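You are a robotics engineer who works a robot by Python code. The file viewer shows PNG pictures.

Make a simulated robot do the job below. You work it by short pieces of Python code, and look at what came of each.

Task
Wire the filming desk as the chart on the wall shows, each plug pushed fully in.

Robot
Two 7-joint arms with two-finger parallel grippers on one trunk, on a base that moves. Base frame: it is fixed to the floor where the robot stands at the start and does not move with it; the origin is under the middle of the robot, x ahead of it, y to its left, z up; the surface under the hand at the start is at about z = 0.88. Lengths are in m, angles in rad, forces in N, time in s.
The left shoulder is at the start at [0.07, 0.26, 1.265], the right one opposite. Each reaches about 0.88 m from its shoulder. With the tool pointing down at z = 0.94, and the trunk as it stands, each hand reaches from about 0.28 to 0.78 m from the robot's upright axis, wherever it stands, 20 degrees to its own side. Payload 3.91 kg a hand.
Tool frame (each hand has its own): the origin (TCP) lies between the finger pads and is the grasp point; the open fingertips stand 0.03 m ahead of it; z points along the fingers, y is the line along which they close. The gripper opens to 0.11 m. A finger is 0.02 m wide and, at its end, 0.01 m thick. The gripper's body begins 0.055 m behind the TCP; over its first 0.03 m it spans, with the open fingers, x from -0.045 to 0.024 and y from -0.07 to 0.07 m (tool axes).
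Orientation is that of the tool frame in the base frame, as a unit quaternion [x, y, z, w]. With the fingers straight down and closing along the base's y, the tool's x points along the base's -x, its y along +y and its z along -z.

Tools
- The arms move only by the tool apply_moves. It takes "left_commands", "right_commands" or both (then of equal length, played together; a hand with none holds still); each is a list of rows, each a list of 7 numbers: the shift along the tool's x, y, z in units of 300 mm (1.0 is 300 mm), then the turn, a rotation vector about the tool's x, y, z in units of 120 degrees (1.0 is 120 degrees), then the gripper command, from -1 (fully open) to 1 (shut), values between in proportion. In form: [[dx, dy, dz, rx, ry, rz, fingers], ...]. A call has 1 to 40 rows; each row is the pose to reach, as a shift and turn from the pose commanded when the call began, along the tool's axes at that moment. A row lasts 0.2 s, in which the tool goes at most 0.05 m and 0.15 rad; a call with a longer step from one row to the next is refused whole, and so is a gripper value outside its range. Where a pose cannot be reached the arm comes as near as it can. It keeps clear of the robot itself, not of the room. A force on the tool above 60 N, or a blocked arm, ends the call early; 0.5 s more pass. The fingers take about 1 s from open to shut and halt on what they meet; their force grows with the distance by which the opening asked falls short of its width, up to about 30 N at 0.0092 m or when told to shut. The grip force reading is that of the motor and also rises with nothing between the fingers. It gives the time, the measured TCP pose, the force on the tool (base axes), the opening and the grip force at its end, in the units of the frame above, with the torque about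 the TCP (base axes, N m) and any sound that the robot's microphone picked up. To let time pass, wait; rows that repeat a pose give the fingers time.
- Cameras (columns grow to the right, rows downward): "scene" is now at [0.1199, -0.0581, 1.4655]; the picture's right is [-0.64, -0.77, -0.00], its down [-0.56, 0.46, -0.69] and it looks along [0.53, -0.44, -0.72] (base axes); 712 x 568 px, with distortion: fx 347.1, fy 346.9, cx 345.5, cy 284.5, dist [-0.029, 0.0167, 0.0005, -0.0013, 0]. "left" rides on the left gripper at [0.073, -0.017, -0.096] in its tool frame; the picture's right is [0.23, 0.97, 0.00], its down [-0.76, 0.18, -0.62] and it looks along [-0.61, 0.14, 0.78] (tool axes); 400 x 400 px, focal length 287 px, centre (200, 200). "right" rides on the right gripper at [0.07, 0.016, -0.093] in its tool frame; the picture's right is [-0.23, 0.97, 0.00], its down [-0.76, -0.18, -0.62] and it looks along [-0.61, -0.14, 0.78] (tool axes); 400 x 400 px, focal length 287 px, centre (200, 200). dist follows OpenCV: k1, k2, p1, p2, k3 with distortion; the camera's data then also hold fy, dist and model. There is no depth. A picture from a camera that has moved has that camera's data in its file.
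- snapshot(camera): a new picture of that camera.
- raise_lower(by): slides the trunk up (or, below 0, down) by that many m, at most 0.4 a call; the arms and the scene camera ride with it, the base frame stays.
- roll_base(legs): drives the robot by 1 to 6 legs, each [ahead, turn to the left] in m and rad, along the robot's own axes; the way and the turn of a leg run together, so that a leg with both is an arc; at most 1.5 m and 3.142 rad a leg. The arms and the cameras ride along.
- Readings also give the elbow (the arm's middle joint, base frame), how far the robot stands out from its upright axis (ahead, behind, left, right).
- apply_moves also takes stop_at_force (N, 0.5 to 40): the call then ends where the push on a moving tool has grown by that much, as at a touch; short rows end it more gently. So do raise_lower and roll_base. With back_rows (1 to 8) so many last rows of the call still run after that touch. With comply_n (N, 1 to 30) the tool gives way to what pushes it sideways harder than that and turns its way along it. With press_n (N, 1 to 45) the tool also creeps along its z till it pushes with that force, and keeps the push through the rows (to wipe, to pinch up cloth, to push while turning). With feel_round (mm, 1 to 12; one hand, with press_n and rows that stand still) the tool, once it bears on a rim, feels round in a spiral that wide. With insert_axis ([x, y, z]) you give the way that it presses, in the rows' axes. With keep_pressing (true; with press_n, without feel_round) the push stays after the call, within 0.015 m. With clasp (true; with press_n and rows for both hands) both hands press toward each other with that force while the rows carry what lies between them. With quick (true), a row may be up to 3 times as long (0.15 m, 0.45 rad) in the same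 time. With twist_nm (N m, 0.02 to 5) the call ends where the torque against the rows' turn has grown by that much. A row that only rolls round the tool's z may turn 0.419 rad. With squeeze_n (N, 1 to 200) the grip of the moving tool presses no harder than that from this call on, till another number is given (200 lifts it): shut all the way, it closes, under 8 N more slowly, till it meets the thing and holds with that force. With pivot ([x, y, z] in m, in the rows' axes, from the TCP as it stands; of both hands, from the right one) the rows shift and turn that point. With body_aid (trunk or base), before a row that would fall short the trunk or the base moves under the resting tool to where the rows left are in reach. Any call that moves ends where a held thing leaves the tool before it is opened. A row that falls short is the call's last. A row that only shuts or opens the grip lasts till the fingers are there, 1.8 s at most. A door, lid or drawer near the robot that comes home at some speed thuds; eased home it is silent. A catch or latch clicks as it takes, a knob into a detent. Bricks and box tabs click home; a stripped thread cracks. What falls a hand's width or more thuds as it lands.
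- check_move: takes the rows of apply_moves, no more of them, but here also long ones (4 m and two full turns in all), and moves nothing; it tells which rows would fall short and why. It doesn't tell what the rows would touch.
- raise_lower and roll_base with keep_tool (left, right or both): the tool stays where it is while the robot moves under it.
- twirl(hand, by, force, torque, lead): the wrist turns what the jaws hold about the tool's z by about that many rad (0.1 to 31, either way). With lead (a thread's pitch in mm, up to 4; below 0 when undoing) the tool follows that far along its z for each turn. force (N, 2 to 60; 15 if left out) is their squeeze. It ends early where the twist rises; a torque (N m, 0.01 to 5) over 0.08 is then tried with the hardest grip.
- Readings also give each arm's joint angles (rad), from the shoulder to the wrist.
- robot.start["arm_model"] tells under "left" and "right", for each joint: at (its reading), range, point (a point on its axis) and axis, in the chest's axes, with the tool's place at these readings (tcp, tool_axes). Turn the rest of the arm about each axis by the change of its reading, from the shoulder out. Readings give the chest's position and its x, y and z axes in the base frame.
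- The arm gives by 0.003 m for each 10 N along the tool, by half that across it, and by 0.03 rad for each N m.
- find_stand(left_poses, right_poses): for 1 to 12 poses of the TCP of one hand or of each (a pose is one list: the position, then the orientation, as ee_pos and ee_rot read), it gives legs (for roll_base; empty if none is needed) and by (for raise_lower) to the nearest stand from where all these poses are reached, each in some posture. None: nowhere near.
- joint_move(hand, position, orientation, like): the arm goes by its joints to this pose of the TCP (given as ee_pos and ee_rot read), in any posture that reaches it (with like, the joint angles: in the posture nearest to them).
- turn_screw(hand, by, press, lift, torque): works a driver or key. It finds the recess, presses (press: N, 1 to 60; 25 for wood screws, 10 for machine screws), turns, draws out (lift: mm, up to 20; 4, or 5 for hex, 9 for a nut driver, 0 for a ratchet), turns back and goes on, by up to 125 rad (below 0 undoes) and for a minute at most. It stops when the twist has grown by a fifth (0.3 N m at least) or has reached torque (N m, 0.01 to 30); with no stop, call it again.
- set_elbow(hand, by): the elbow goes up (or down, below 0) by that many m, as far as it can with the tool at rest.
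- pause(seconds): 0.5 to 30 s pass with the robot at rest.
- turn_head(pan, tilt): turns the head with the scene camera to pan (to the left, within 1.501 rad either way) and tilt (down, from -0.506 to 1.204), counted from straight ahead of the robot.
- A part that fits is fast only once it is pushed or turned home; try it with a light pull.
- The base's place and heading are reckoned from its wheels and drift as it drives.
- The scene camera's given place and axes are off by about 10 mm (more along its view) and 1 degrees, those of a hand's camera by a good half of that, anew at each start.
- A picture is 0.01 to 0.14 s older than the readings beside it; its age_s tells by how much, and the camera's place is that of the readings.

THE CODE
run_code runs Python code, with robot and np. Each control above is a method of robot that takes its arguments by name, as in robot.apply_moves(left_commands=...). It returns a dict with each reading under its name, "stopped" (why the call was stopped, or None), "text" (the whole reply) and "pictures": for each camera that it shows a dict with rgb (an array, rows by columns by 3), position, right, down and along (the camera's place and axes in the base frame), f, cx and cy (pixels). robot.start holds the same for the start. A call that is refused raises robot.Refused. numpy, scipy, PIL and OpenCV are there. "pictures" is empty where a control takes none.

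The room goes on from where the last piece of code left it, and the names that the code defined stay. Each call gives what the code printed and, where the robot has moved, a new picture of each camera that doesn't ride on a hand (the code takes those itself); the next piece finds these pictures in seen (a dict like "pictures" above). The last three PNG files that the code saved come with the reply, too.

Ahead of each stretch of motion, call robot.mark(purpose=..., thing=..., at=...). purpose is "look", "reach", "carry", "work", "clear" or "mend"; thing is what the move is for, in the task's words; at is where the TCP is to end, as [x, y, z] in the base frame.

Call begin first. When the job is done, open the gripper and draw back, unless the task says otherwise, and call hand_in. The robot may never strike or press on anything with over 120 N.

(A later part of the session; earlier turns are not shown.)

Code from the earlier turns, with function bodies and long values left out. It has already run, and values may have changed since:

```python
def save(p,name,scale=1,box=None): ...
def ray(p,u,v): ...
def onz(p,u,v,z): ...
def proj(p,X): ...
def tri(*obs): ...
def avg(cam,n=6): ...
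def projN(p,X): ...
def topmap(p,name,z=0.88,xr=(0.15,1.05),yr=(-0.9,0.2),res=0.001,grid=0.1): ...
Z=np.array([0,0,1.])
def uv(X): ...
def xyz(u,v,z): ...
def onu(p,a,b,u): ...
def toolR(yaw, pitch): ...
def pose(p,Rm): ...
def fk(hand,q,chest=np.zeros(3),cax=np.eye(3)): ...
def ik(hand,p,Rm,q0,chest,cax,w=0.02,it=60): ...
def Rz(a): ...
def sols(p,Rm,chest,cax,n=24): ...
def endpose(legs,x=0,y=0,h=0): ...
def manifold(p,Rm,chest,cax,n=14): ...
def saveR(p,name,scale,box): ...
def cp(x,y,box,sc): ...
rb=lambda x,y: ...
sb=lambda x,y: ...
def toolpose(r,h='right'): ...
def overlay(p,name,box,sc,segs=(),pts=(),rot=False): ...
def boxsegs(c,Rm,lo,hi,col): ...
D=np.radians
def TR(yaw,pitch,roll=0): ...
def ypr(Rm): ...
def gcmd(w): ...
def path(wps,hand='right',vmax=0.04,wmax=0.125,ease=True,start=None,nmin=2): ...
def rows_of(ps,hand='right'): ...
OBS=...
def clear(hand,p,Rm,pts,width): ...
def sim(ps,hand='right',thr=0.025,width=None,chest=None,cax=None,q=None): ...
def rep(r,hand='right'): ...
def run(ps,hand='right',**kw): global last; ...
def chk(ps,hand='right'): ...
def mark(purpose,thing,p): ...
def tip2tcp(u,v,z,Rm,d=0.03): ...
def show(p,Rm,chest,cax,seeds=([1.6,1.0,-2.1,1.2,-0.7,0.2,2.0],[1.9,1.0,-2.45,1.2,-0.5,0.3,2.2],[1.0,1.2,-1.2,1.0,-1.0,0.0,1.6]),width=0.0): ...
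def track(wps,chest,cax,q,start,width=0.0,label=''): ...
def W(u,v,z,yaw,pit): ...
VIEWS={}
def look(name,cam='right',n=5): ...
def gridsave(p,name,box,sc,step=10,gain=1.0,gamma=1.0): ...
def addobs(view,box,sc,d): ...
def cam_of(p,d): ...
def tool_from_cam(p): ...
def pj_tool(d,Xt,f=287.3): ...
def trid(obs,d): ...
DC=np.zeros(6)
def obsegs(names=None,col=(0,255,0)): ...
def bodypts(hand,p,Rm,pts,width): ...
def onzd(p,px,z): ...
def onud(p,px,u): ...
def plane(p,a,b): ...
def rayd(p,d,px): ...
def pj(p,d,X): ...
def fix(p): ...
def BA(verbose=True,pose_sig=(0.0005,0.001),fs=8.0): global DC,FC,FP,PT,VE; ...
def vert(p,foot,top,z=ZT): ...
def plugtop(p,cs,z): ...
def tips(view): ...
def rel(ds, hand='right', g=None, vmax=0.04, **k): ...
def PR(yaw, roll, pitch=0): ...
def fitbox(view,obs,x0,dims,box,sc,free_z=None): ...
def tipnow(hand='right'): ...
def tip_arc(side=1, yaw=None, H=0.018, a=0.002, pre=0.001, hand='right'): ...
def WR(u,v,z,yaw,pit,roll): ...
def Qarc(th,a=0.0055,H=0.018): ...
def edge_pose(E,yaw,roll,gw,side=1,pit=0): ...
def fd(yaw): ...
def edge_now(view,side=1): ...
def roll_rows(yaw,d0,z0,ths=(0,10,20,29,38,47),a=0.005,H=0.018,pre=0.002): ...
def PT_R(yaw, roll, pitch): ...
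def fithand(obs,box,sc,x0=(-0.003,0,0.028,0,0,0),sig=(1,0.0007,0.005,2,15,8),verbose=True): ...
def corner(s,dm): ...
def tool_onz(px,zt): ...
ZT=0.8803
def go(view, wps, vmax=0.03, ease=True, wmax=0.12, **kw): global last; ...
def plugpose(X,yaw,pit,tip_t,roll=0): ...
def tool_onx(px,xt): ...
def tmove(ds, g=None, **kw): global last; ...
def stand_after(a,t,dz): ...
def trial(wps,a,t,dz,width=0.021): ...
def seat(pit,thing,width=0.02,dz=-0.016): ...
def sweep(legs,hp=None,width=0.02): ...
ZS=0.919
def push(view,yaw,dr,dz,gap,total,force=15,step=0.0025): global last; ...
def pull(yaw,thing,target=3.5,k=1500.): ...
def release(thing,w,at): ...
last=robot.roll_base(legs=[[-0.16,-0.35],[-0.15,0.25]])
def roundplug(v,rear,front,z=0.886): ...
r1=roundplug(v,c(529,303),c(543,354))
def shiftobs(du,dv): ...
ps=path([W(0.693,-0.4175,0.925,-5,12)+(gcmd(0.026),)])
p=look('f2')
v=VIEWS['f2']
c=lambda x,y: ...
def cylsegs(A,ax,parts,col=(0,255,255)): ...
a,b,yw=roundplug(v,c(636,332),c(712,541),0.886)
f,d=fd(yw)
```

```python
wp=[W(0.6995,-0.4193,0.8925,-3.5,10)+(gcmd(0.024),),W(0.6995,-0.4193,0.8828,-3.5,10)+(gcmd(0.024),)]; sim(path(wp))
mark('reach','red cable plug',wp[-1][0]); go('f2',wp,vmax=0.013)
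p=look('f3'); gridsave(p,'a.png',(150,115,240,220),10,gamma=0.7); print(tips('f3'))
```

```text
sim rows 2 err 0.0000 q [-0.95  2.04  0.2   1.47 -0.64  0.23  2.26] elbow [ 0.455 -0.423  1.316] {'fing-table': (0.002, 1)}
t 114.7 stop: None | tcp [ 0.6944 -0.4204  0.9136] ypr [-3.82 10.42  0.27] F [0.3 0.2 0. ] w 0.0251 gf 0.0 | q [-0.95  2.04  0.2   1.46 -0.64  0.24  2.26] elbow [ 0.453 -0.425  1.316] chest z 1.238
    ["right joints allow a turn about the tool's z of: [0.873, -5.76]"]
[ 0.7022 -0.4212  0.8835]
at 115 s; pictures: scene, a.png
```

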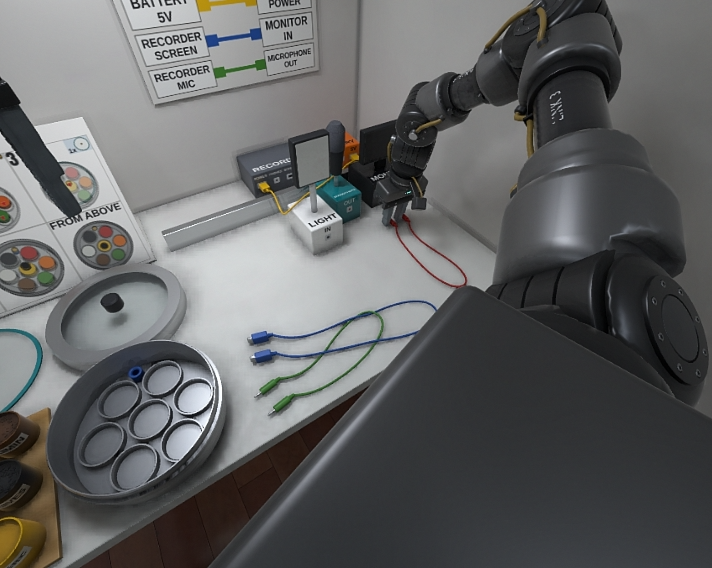

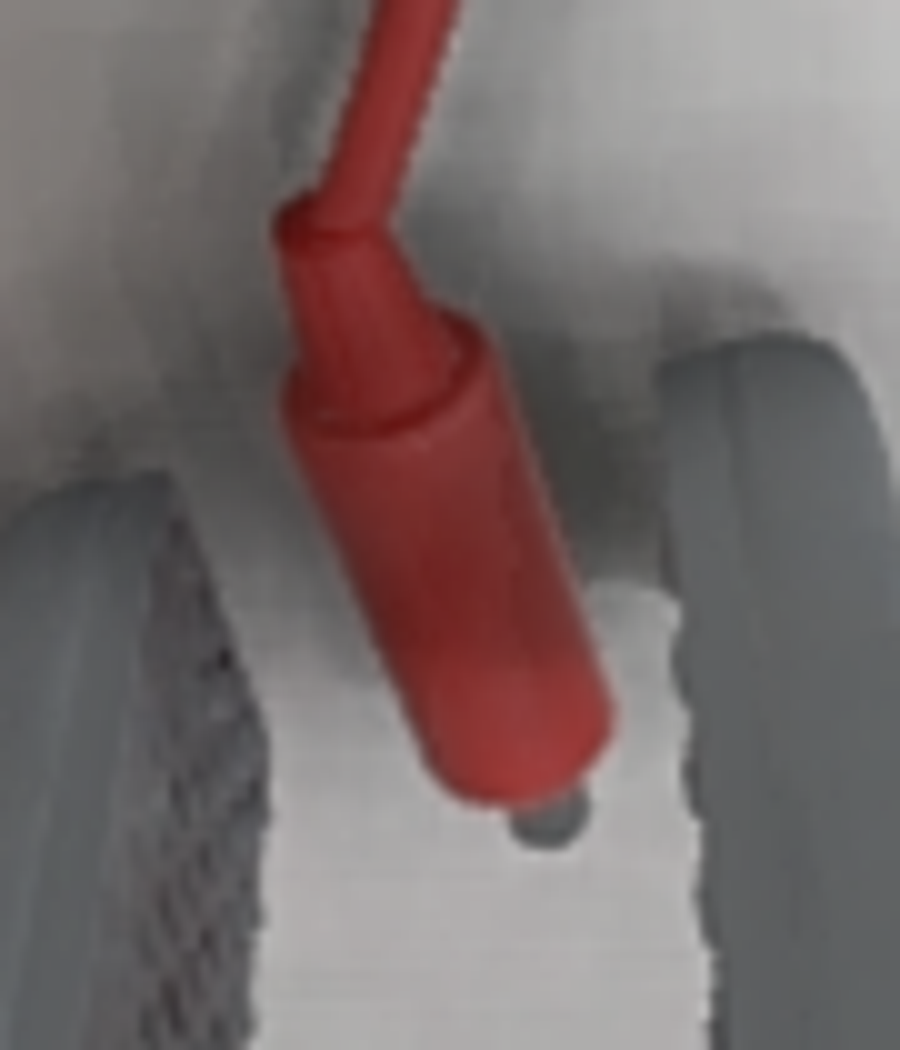

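```python
v=VIEWS['f3']; c=lambda x,y:(150+x/10,115+y/10)
a,b,yw=roundplug(v,c(388,372),c(520,735),0.886); f,d=fd(yw); t,Rt=tool_from_cam(v); tp=t+0.03*Rt[:,2]
e=xyz(*b)-tp; print('front rel tips fwd %.4f right %.4f up %.4f'%(e@f,e@d,e[2]))
o=Rt.T@(f*(e@f-0.0140)+d*(e@d)-Z*0.0009)
mark('work','red cable plug (grip)',t)
tmove([tuple(o)+(gcmd(0.024),),tuple(o)+(1.0,),tuple(o)+(1.0,)])
p=look('f4'); gridsave(p,'a.png',(150,115,240,220),10,gamma=0.7); print(tips('f4'))
```

```text
rear [ 0.6863 -0.4198  0.886 ] front [ 0.7141 -0.4212  0.886 ] len 0.0279 yaw -2.9
front rel tips fwd 0.0119 right -0.0006 up 0.0025
t 115.9 stop: None | tcp [ 0.6926 -0.4205  0.9116] ypr [-3.84 10.32  0.14] F [-0.5  0.8  0. ] w 0.0107 gf 30.1 | q [-0.95  2.04  0.2   1.47 -0.64  0.23  2.26] elbow [ 0.453 -0.427  1.316] chest z 1.238
    ['left_mean force: [0.0, -0.08, 0.31]', 'right_mean force: [-0.13, -0.47, 0.26]', "right joints allow a turn about the tool's z of: [0.873, -5.76]"]
[ 0.6986 -0.42    0.8816]
at 116 s; pictures: scene, a.png
```

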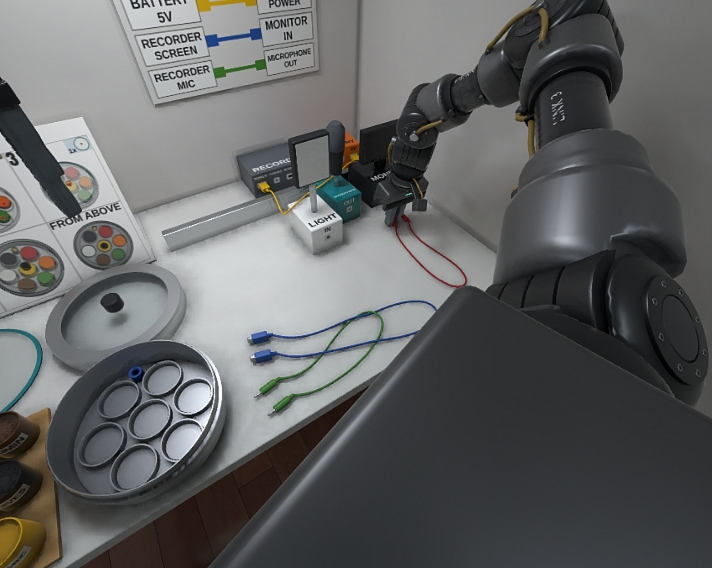

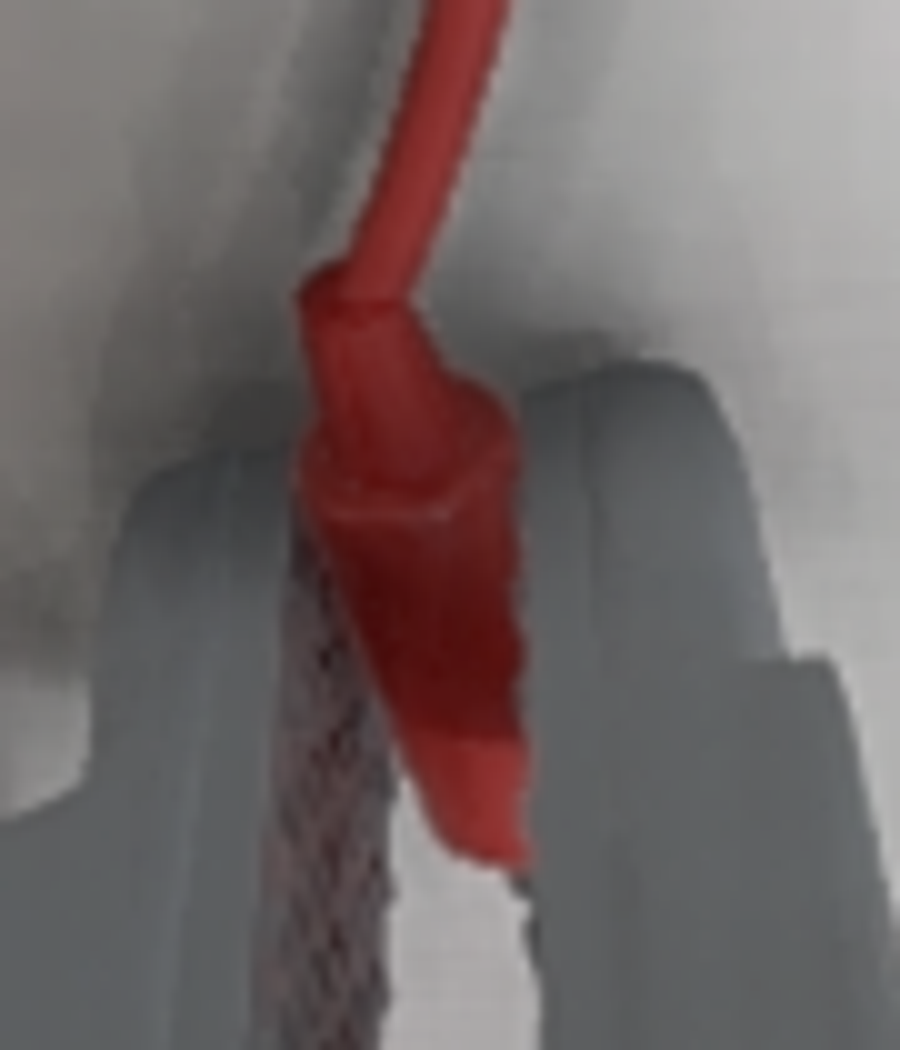

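```python
v=VIEWS['f4']; t,Rt=tool_from_cam(v); PIT=ypr(Rt)[1]
rear=Rt.T@(onzd(v,c(410,443),0.886)-t); print('rear',rear,PIT); rear[1]=0
AX=np.array([-np.cos(D(PIT)),0,np.sin(D(PIT))]); TIP=rear+AX*(0.0277+0.0088); print('tip',TIP,'front',rear+AX*0.0277)
SK=xyz(0.6991,-0.2363,ZS)
wp=[W(0.685,-0.405,0.915,-3,PIT),W(0.655,-0.34,0.925,0,PIT),plugpose(SK+xyz(-0.022,-0.04,0.003),0,PIT,TIP)]
ps=path(wp,vmax=0.035); sim(ps,width=0.011); mark('carry','red cable plug to LIGHT IN',plugpose(SK,0,PIT,TIP)[0]); run(ps)
p=look('f5'); gridsave(p,'a.png',(130,90,370,290),5,gamma=0.8)
```

```text
rear [0.0118 0.0006 0.0234] 10.34
tip [-0.0241  0.      0.0299] front [-0.0155  0.      0.0283]
sim rows 7 err 0.0000 q [-0.84  2.15  0.28  1.94 -0.76 -0.02  2.59] elbow [ 0.465 -0.398  1.358] {'fing-table': (0.018, 0)}
t 117.8 stop: None | tcp [ 0.6497 -0.2746  0.9471] ypr [ 0.   10.16  0.12] F [0.2 0.1 0. ] w 0.0107 gf 29.9 | q [-0.84  2.16  0.28  1.93 -0.75 -0.    2.6 ] elbow [ 0.466 -0.392  1.362] chest z 1.2379
    ["right joints allow a turn about the tool's z of: [0.349, -5.76]"]
at 118 s; pictures: scene, a.png
```

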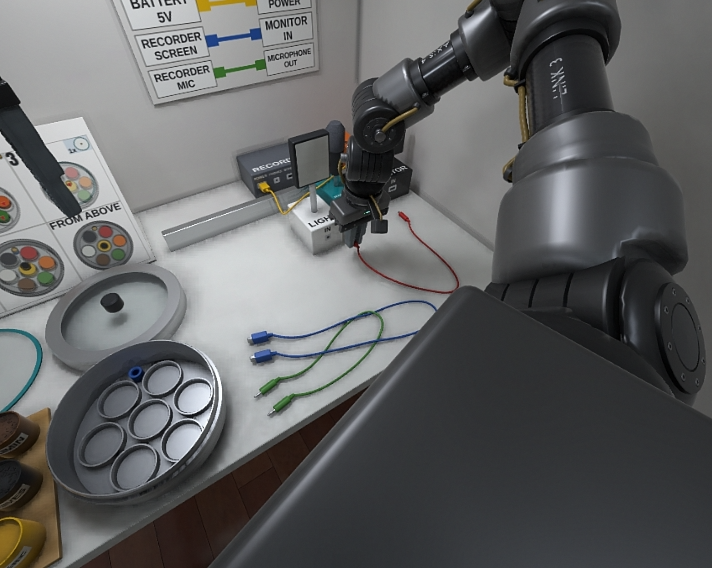

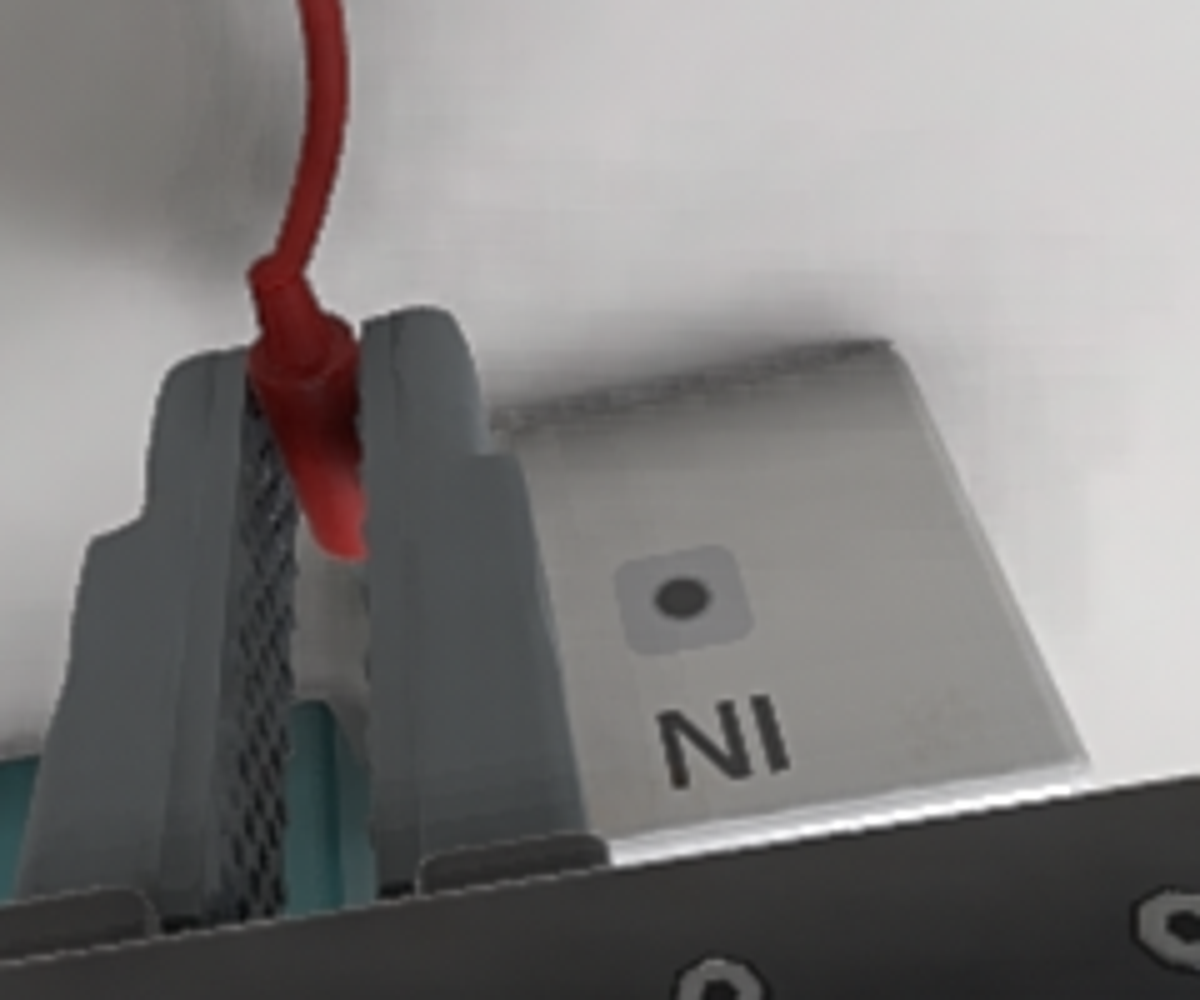

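```python
v=VIEWS['f5']; c=lambda x,y:(130+x/5,90+y/5)
print('z fixed',uv(onzd(v,c(682,598),ZS)),'tri',uv(trid([(v,c(682,598)),(VIEWS['f1'],(925/3,255/3))],DC)))
e1=uv(onzd(v,c(885,345),ZT)); e2=uv(onzd(v,c(500,424),ZT)); print(e1,e2,np.degrees(np.arctan2(-(e1-e2)[0],(e1-e2)[1])))
e1=uv(onzd(v,c(1060,778),0.953)); e2=uv(onzd(v,c(615,850),0.953)); print(e1,e2,np.degrees(np.arctan2(-(e1-e2)[0],(e1-e2)[1])))
t,Rt=tool_from_cam(v); print('rear px now',(np.array(c(305,352))),'before',(150+41,115+44.3))
```

```text
z fixed [ 0.7003 -0.2392  0.919 ] tri [ 0.6966 -0.2385  0.9225]
[ 0.7006 -0.2021  0.8803] [ 0.7008 -0.2587  0.8803] 0.16289792891204627
[ 0.7007 -0.204   0.953 ] [ 0.701  -0.2539  0.953 ] 0.3191398717921263
rear px now [191.  160.4] before (191, 159.3)
at 118 s; pictures: none, as the robot has not moved
```

```python
SK=onzd(v,c(682,598),0.9197); print(uv(SK)); f,d=fd(0.2)
wp=[plugpose(SK-0.012*f+d*0.008,0.2,PIT,TIP),plugpose(SK-0.004*f,0.2,PIT,TIP)]
ps=path(wp); sim(ps,width=0.011); mark('carry','red cable plug to LIGHT IN',wp[-1][0]); go('f5',wp,vmax=0.015,ease=False)
p=look('f6'); gridsave(p,'a.png',(130,90,370,290),5,gamma=0.8); gridsave(p,'b.png',(150,115,240,220),10,gamma=0.7)
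t,Rt=tool_from_cam(p); e=SK-(t+Rt@TIP); print('fwd %.4f right %.4f up %.4f'%(e@f,e@d,e[2]))
```

```text
[ 0.6994 -0.2393  0.9197]
sim rows 2 err 0.0000 q [-0.93  2.25  0.35  1.9  -0.72  0.    2.68] elbow [ 0.493 -0.363  1.362] {'fing-lightbase': (0.016, 1)}
t 118.7 stop: None | tcp [ 0.6663 -0.2377  0.9447] ypr [ 0.57 10.18 -0.05] F [-0.2  0.3  1.1] w 0.0107 gf 30.2 | q [-0.93  2.26  0.35  1.9  -0.72  0.01  2.68] elbow [ 0.495 -0.36   1.362] chest z 1.2379
    ["right joints allow a turn about the tool's z of: [0.349, -5.76]"]
fwd 0.0038 right 0.0023 up 0.0008
at 119 s; pictures: scene, a.png, b.png
```

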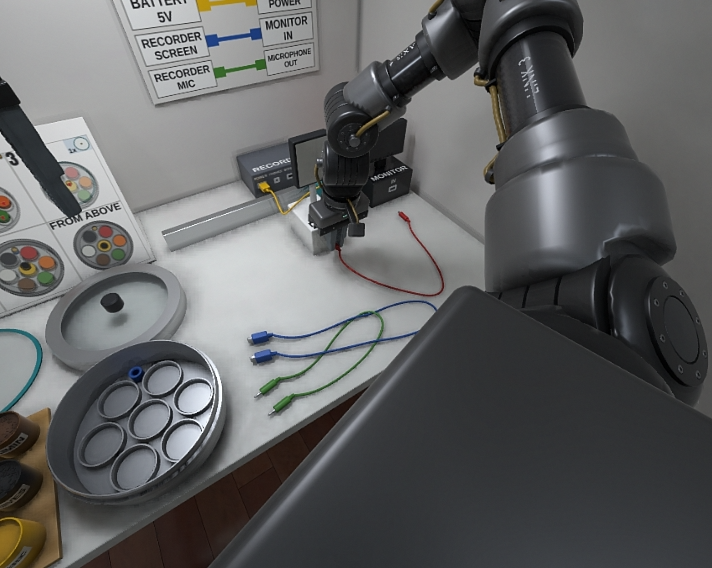

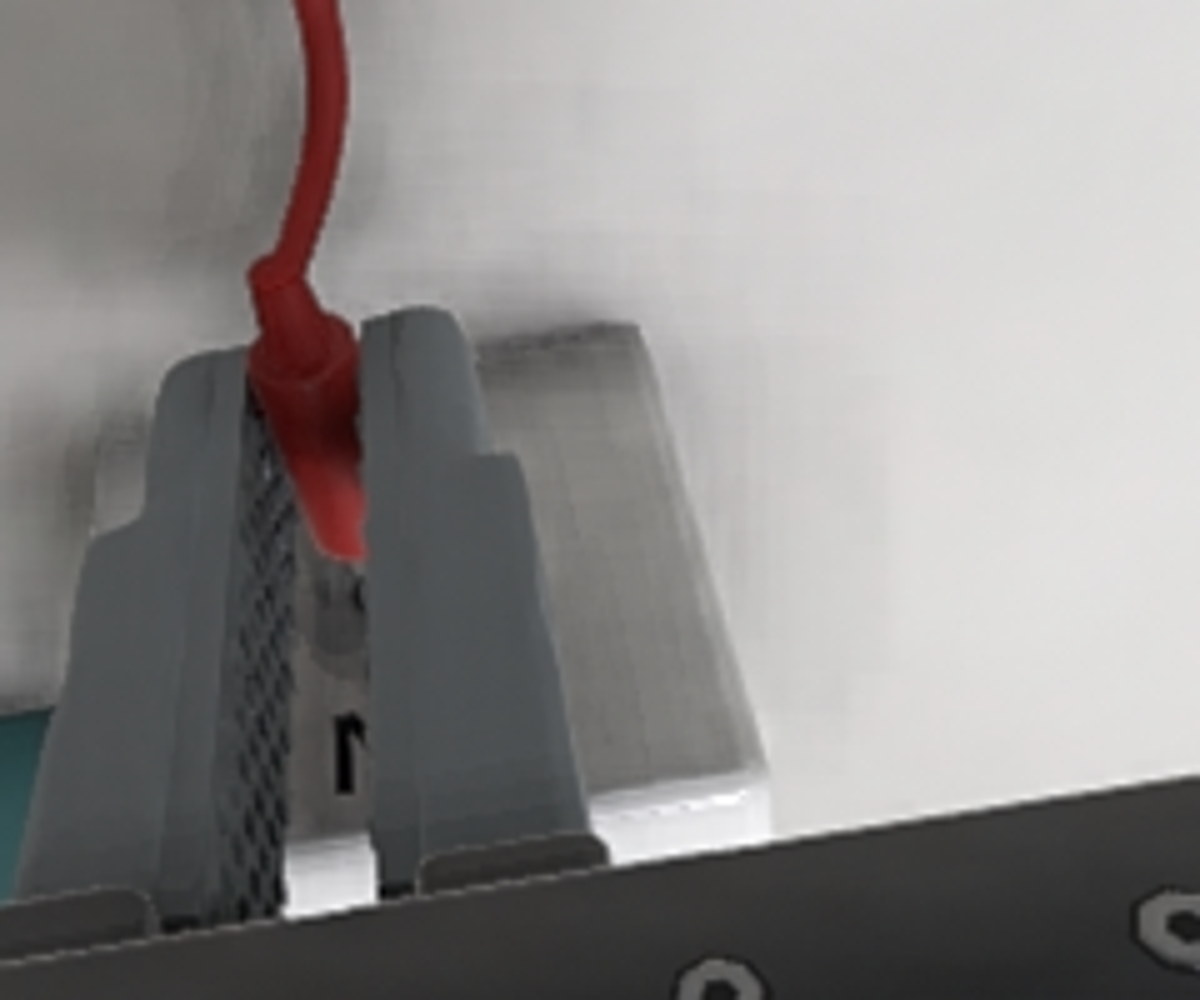

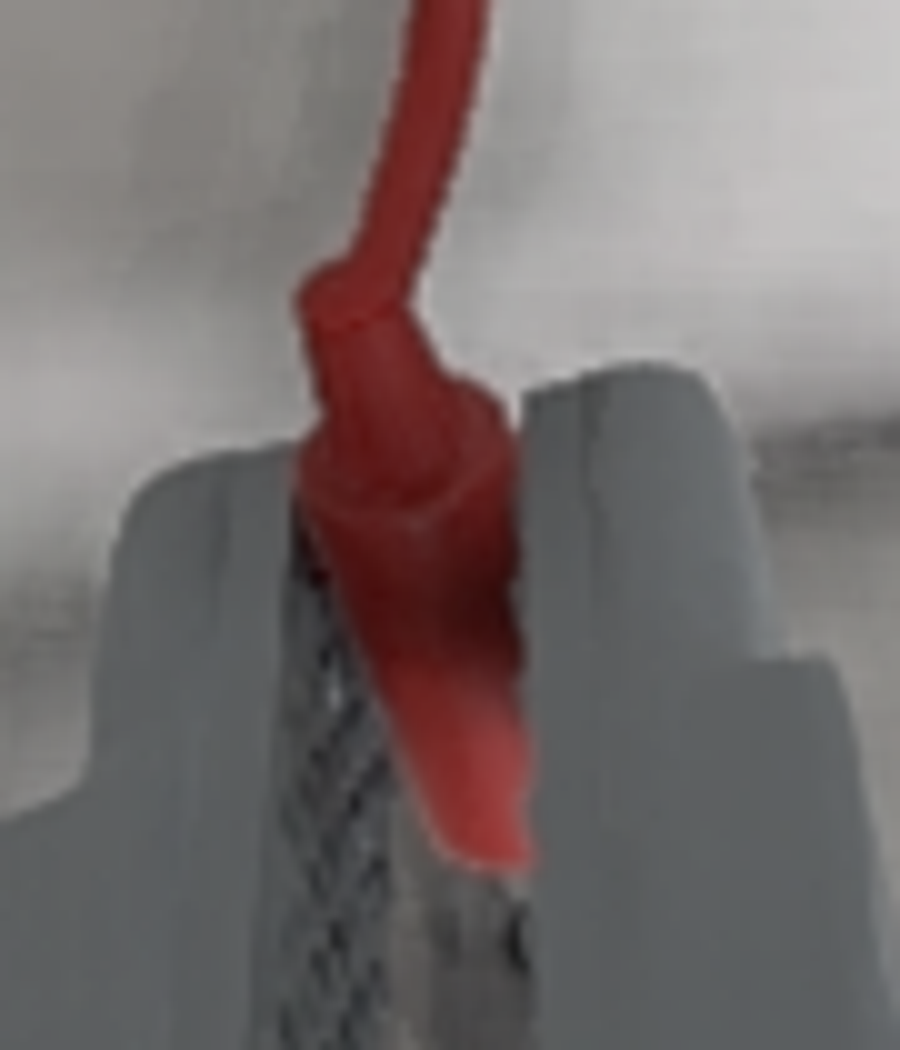

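```python
v=VIEWS['f6']; t,Rt=tool_from_cam(v); TIP[1]=0.0003
s=onzd(v,(150+503/10,115+942/10),0.9197)-0.0031*d; e2=s-(t+Rt@TIP); print('by edge: fwd %.4f right %.4f'%(e2@f,e2@d)); e=SK-(t+Rt@TIP); print('by last view: %.4f %.4f %.4f'%(e@f,e@d,e[2]))
dr=(e@d+e2@d)/2
mark('work','red cable plug into LIGHT IN',plugpose(SK+0.0088*f,0.2,PIT,TIP)[0])
r=push('f6',0.2,dr,e[2],0.0035,0.020,force=10,step=0.002)
p=look('f7'); gridsave(p,'a.png',(130,90,370,290),5,gamma=0.8)
t,Rt=tool_from_cam(p); e=SK-(t+Rt@TIP); print('fwd %.4f right %.4f up %.4f'%(e@f,e@d,e[2]))
```

```text
by edge: fwd 0.0030 right 0.0011
by last view: 0.0038 0.0026 0.0008
t 121.1 stop: stopped in row 9 (right hand): the force on the tool changed by as much as was asked; the commanded pose now lies on the row's line, as far along as the tool got | tcp [ 0.676  -0.2385  0.9456] ypr [ 0.46 10.06 -0.05] F [-2.8  1.2  2.2] w 0.0107 gf 30.0 | q [-0.95  2.27  0.36  1.86 -0.72  0.04  2.66] elbow [ 0.499 -0.358  1.359] chest z 1.238
    ["right joints allow a turn about the tool's z of: [0.349, -5.76]", "stopped in row 9 (right hand): the force on the tool changed by as much as was asked; the commanded pose now lies on the row's line, as far along as the tool got"]
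fwd -0.0049 right 0.0008 up -0.0001
at 121 s; pictures: scene, a.png
```

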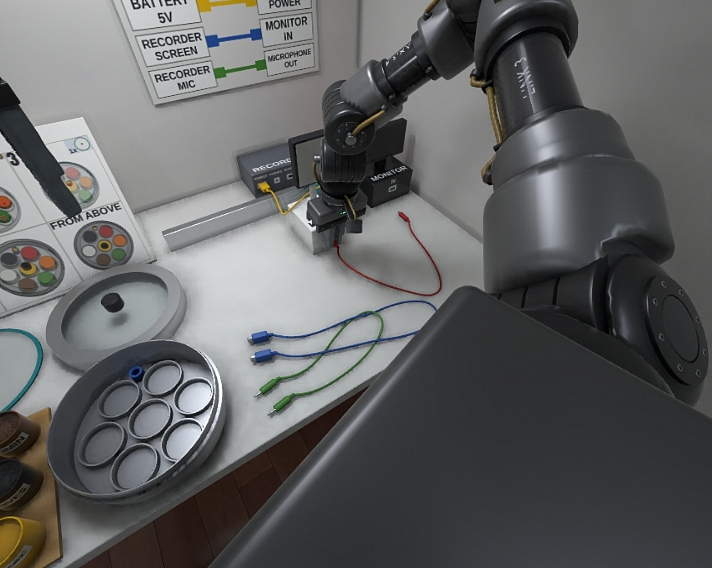

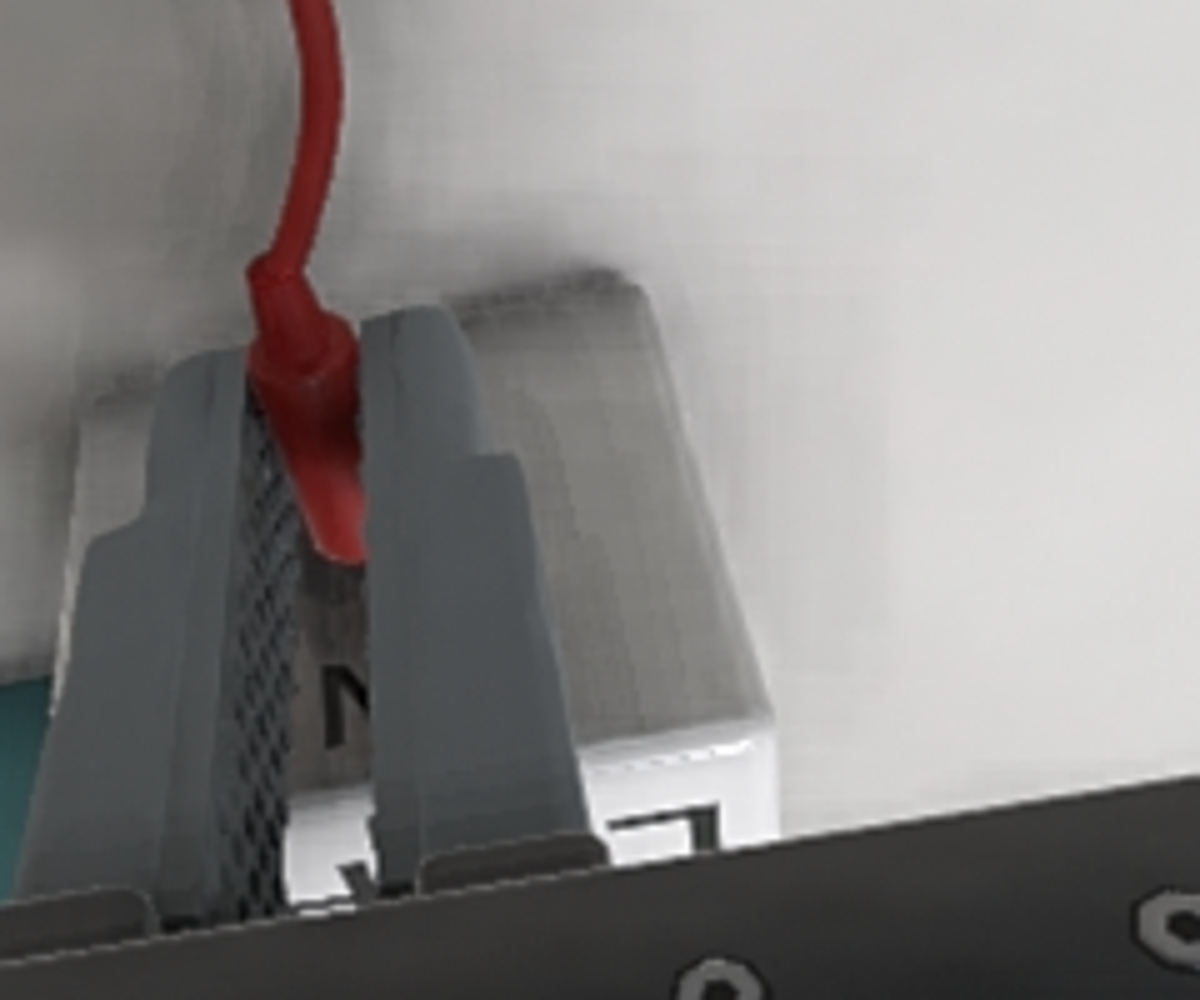

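```python
c=lambda x,y:(130+x/5,90+y/5)
for vn,a,b,n in (('f6',(637,325),(768,768),(340,793)),('f7',(638,288),(774,718),(328,746))):
    v=VIEWS[vn]; t,Rt=tool_from_cam(v); print(uv(onzd(v,c(*a),ZT)),uv(onzd(v,c(*b),0.952)),uv(onzd(v,c(*n),0.943)),'tip',uv(t+Rt@TIP))
```

```text
[ 0.7002 -0.1989  0.8803] [ 0.6996 -0.1985  0.952 ] [ 0.705 -0.245  0.943] tip [ 0.6956 -0.2367  0.9189]
[ 0.7032 -0.1999  0.8803] [ 0.7006 -0.1994  0.952 ] [ 0.7053 -0.2461  0.943 ] tip [ 0.7043 -0.2385  0.9198]
at 121 s; pictures: none, as the robot has not moved
```

```python
F=np.array(last['right_contact_force'])
mark('work','red cable plug into LIGHT IN',plugpose(SK+0.0095*f,0.2,PIT,TIP)[0])
r=push('f7',0.2,(F@d)/4000,F[2]/6000,0.004,0.0145,force=16,step=0.002)
p=look('f8'); gridsave(p,'a.png',(130,90,370,290),5,gamma=0.8)
t,Rt=tool_from_cam(p); e=SK-(t+Rt@TIP); print('fwd %.4f right %.4f up %.4f'%(e@f,e@d,e[2]))
```

```text
t 123.3 stop: stopped in row 7 (right hand): the force on the tool changed by as much as was asked; the commanded pose now lies on the row's line, as far along as the tool got | tcp [ 0.6872 -0.2406  0.9448] ypr [0.37 9.68 0.26] F [ 2.2 -1.6 -0.3] w 0.0107 gf 30.3 | q [-0.96  2.28  0.36  1.81 -0.71  0.07  2.65] elbow [ 0.501 -0.356  1.361] chest z 1.2377
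    ["right joints allow a turn about the tool's z of: [0.349, -5.76]", 'heard: snap', "stopped in row 7 (right hand): the force on the tool changed by as much as was asked; the commanded pose now lies on the row's line, as far along as the tool got"]
fwd -0.0162 right -0.0013 up -0.0001
at 123 s; pictures: scene, a.png
```

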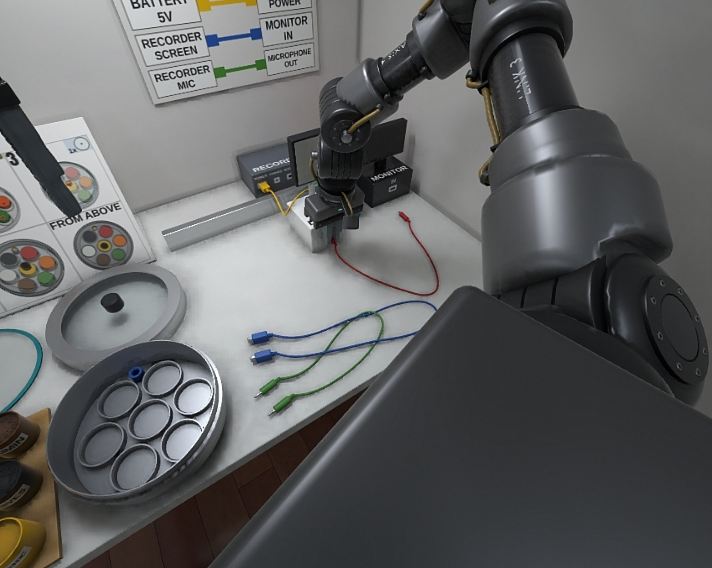

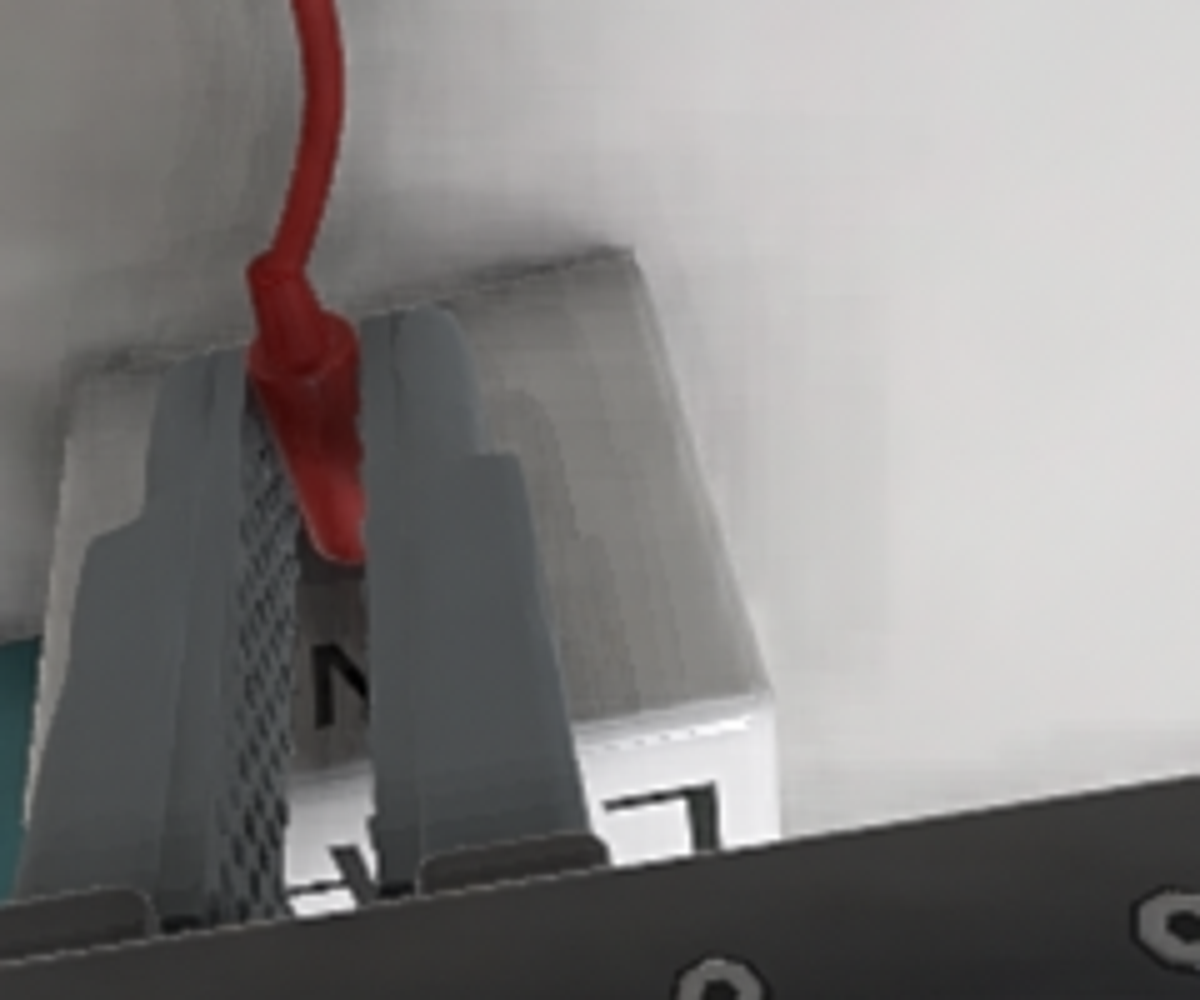

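```python
import inspect
print(OBS)
rep(last)
```

```text
{'sidewall': ((np.float64(0.0), np.float64(-0.691), np.float64(0.0)), (np.float64(1.3), np.float64(-0.576), np.float64(3.0))), 'backwall': ((np.float64(1.092), np.float64(-0.991), np.float64(0.0)), (np.float64(1.3), np.float64(1.009), np.float64(3.0))), 'lightpanel': ((np.float64(0.74), np.float64(-0.28099999999999997), np.float64(0.95)), (np.float64(0.78), np.float64(-0.191), np.float64(1.127))), 'lightbase': ((np.float64(0.698), np.float64(-0.28099999999999997), np.float64(0.88)), (np.float64(0.815), np.float64(-0.191), np.float64(0.955))), 'mic': ((np.float64(0.8), np.float64(-0.349), np.float64(0.95)), (np.float64(0.841), np.float64(-0.307), np.float64(1.112))), 'micbase': ((np.float64(0.77), np.float64(-0.376), np.float64(0.88)), (np.float64(0.885), np.float64(-0.296), np.float64(0.955))), 'screen': ((np.float64(0.822), np.float64(-0.546), np.float64(0.97)), (np.float64(0.843), np.float64(-0.40599999999999997), np.float64(1.068))), 'monbase': ((np.float64(0.785), np.float64(-0.551), np.float64(0.88)), (np.float64(0.897), np.float64(-0.416), np.float64(0.955))), 'rail': ((np.float64(0.889), np.float64(-0.5609999999999999), np.float64(0.88)), (np.float64(0.91), np.float64(0.06899999999999999), np.float64(0.928))), 'rec': ((np.float64(0.975), np.float64(-0.349), np.float64(0.88)), (np.float64(1.085), np.float64(-0.181), np.float64(0.954))), 'bat': ((np.float64(0.97), np.float64(-0.517), np.float64(0.88)), (np.float64(1.094), np.float64(-0.385), np.float64(0.952))), 'tin': ((np.float64(0.44), np.float64(0.064), np.float64(0.88)), (np.float64(0.7), np.float64(0.329), np.float64(0.99))), 'table': ((np.float64(0.39), np.float64(-0.5609999999999999), np.float64(0.84)), (np.float64(1.1), np.float64(0.759), np.float64(0.879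)))}
t 123.3 stop: stopped in row 7 (right hand): the force on the tool changed by as much as was asked; the commanded pose now lies on the row's line, as far along as the tool got | tcp [ 0.6872 -0.2406  0.9448] ypr [0.37 9.68 0.26] F [ 2.2 -1.6 -0.3] w 0.0107 gf 30.3 | q [-0.96  2.28  0.36  1.81 -0.71  0.07  2.65] elbow [ 0.501 -0.356  1.361] chest z 1.2377
    ["right joints allow a turn about the tool's z of: [0.349, -5.76]", 'heard: snap', "stopped in row 7 (right hand): the force on the tool changed by as much as was asked; the commanded pose now lies on the row's line, as far along as the tool got"]
at 123 s; pictures: none, as the robot has not moved
```

```python
p=look('g0'); gridsave(p,'a.png',(100,120,340,360),4,gamma=0.7)
pull(0.2,'red plug in LIGHT IN')
p=look('g1'); gridsave(p,'b.png',(100,120,340,360),4,gamma=0.7)
```

```text
t 124.2 stop: None | tcp [ 0.6868 -0.2406  0.9445] ypr [ 0.24 10.49  0.25] F [ 3.4 -1.8 -1.3] w 0.0107 gf 30.8 | q [-0.96  2.28  0.36  1.83 -0.71  0.05  2.66] elbow [ 0.498 -0.356  1.358] chest z 1.2377
    ['left_mean force: [-0.46, 0.35, -0.31]', 'right_mean force: [2.84, -2.63, -2.05]', "right joints allow a turn about the tool's z of: [0.349, -5.76]"]
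mean pull 3.4
at 124 s; pictures: scene, a.png, b.png
```

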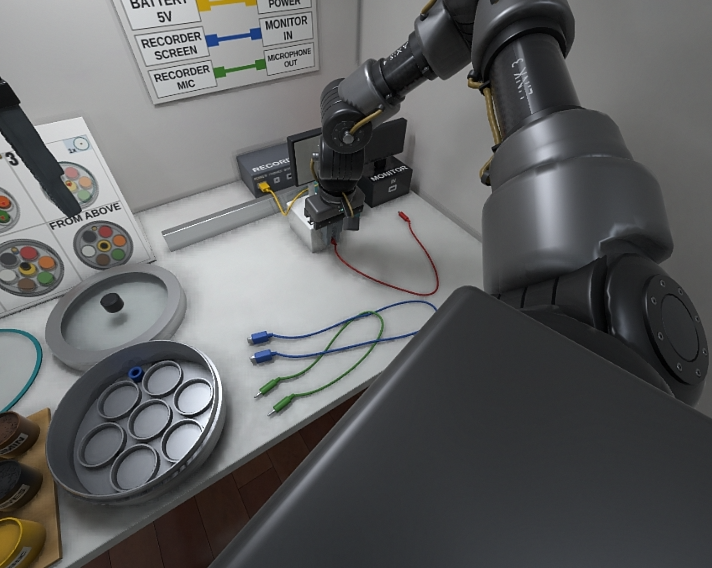

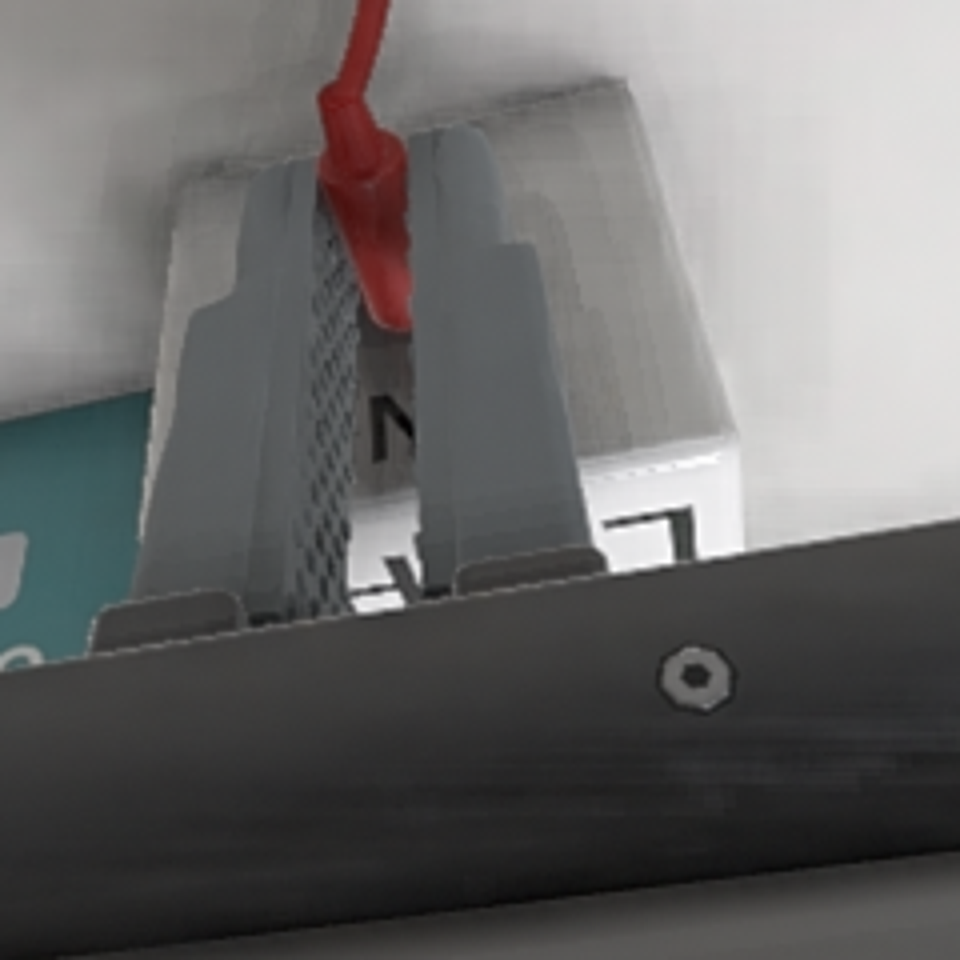

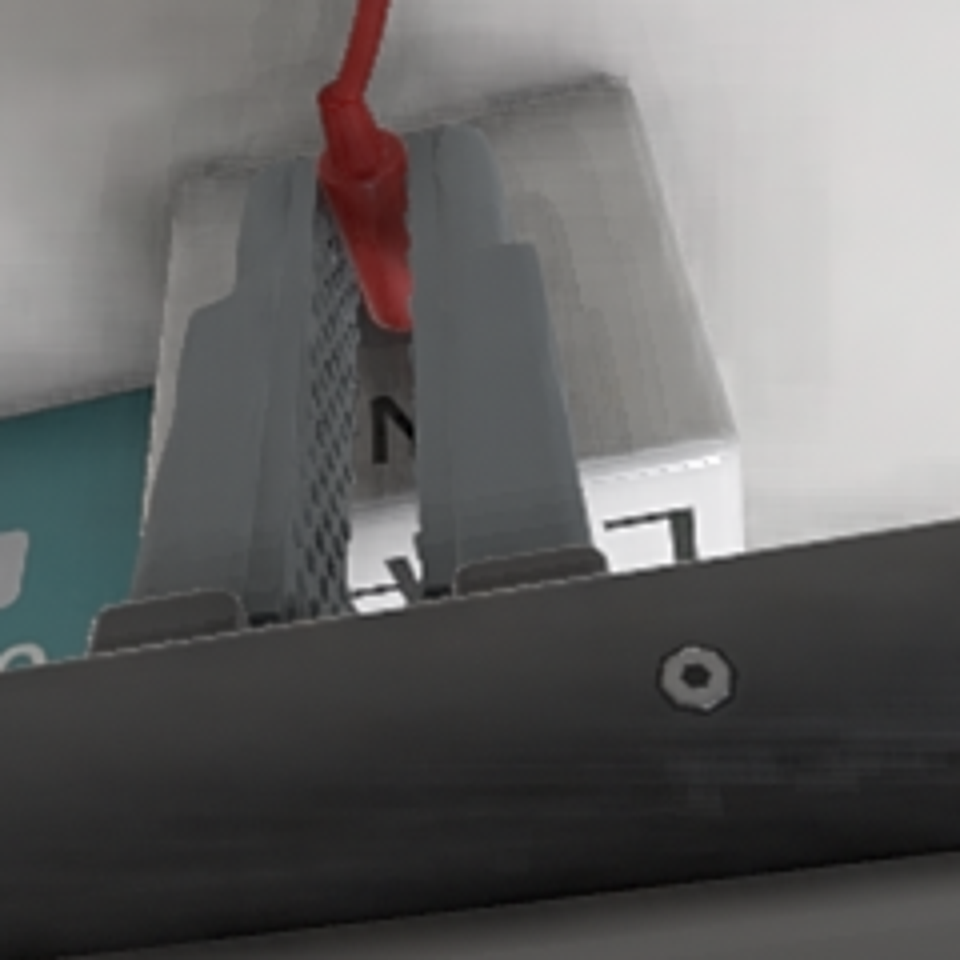

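```python
t,Rt=toolpose(last); print(uv(t+0.03*Rt[:,2]))
wps=[W(0.688,-0.2406,0.945,0.2,9)+(gcmd(0.026),),W(0.675,-0.30,0.965,-1,4)+(gcmd(0.026),),W(0.68,-0.41,0.955,-3,-3)+(gcmd(0.024),),W(0.692,-0.458,0.925,-3,-5)+(gcmd(0.024),)]
ps=path(wps); sim(ps,width=0.026)
ps2=path(wps+[W(0.694,-0.458,0.882,-3,-5)]); sim(ps2,width=0.026)
gridsave(seen['scene'],'a.png',(300,160,460,320),6)
```

```text
[ 0.6923 -0.2405  0.915 ]
sim rows 8 err 0.0001 q [-1.05  2.21  0.12  1.12 -0.78  0.72  2.12] elbow [ 0.495 -0.376  1.325] {'fing-lightbase': (-0.001, 0)}
sim rows 9 err 0.0024 q [-1.13  2.31 -0.15  1.16 -0.3   0.76  2.44] elbow [ 0.515 -0.353  1.316] {'fing-lightbase': (-0.001, 0), 'fing-table': (0.002, 8)}
at 124 s; pictures: a.png
```

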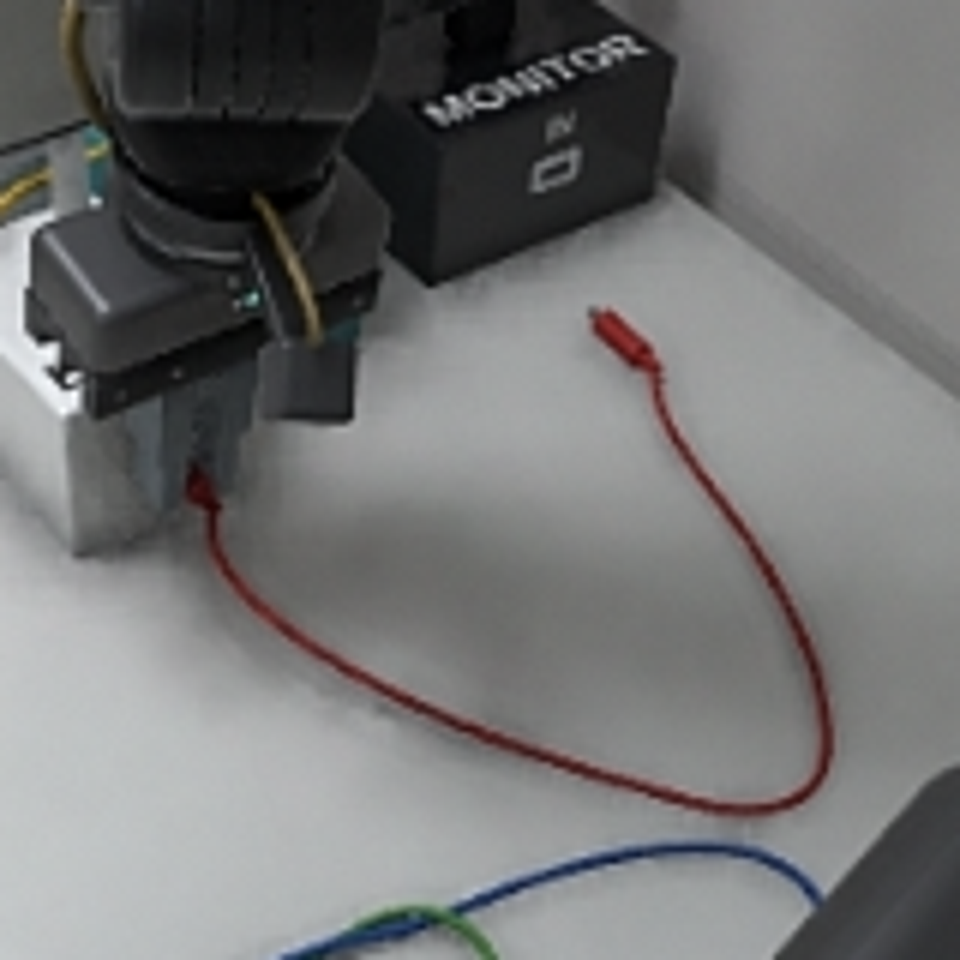

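```python
chk(ps2)
release('red plug in LIGHT IN',0.026,wps[0][0])
ps=path(wps); sim(ps,width=0.026)
mark('reach','red plug for BATTERY 12V',ps[-1][0]); run(ps)
p=look('g2'); gridsave(p,'a.png',(0,0,400,400),2.4,gamma=0.8); gridsave(p,'b.png',(120,60,300,240),5,gamma=0.8)
```

```text
every row is in reach
t 125.1 stop: None | tcp [ 0.6894 -0.2409  0.9461] ypr [ 0.13 10.27  0.24] F [ 0.1 -0.6  0.1] w 0.0255 gf 0.1 | q [-0.96  2.28  0.36  1.81 -0.71  0.06  2.65] elbow [ 0.497 -0.354  1.359] chest z 1.2377
    ["right joints allow a turn about the tool's z of: [0.349, -5.76]"]
sim rows 8 err 0.0001 q [-1.05  2.22  0.12  1.12 -0.78  0.72  2.12] elbow [ 0.495 -0.376  1.325] {'fing-lightbase': (-0.002, 0)}
t 127.1 stop: None | tcp [ 0.6954 -0.4585  0.9558] ypr [-2.73 -4.96 -0.16] F [ 0.6 -0.6 -0.6] w 0.0237 gf 0.1 | q [-1.06  2.21  0.12  1.12 -0.79  0.72  2.11] elbow [ 0.496 -0.379  1.324] chest z 1.239
    ["right joints allow a turn about the tool's z of: [1.047, -5.934]"]
at 127 s; pictures: scene, a.png, b.png
```

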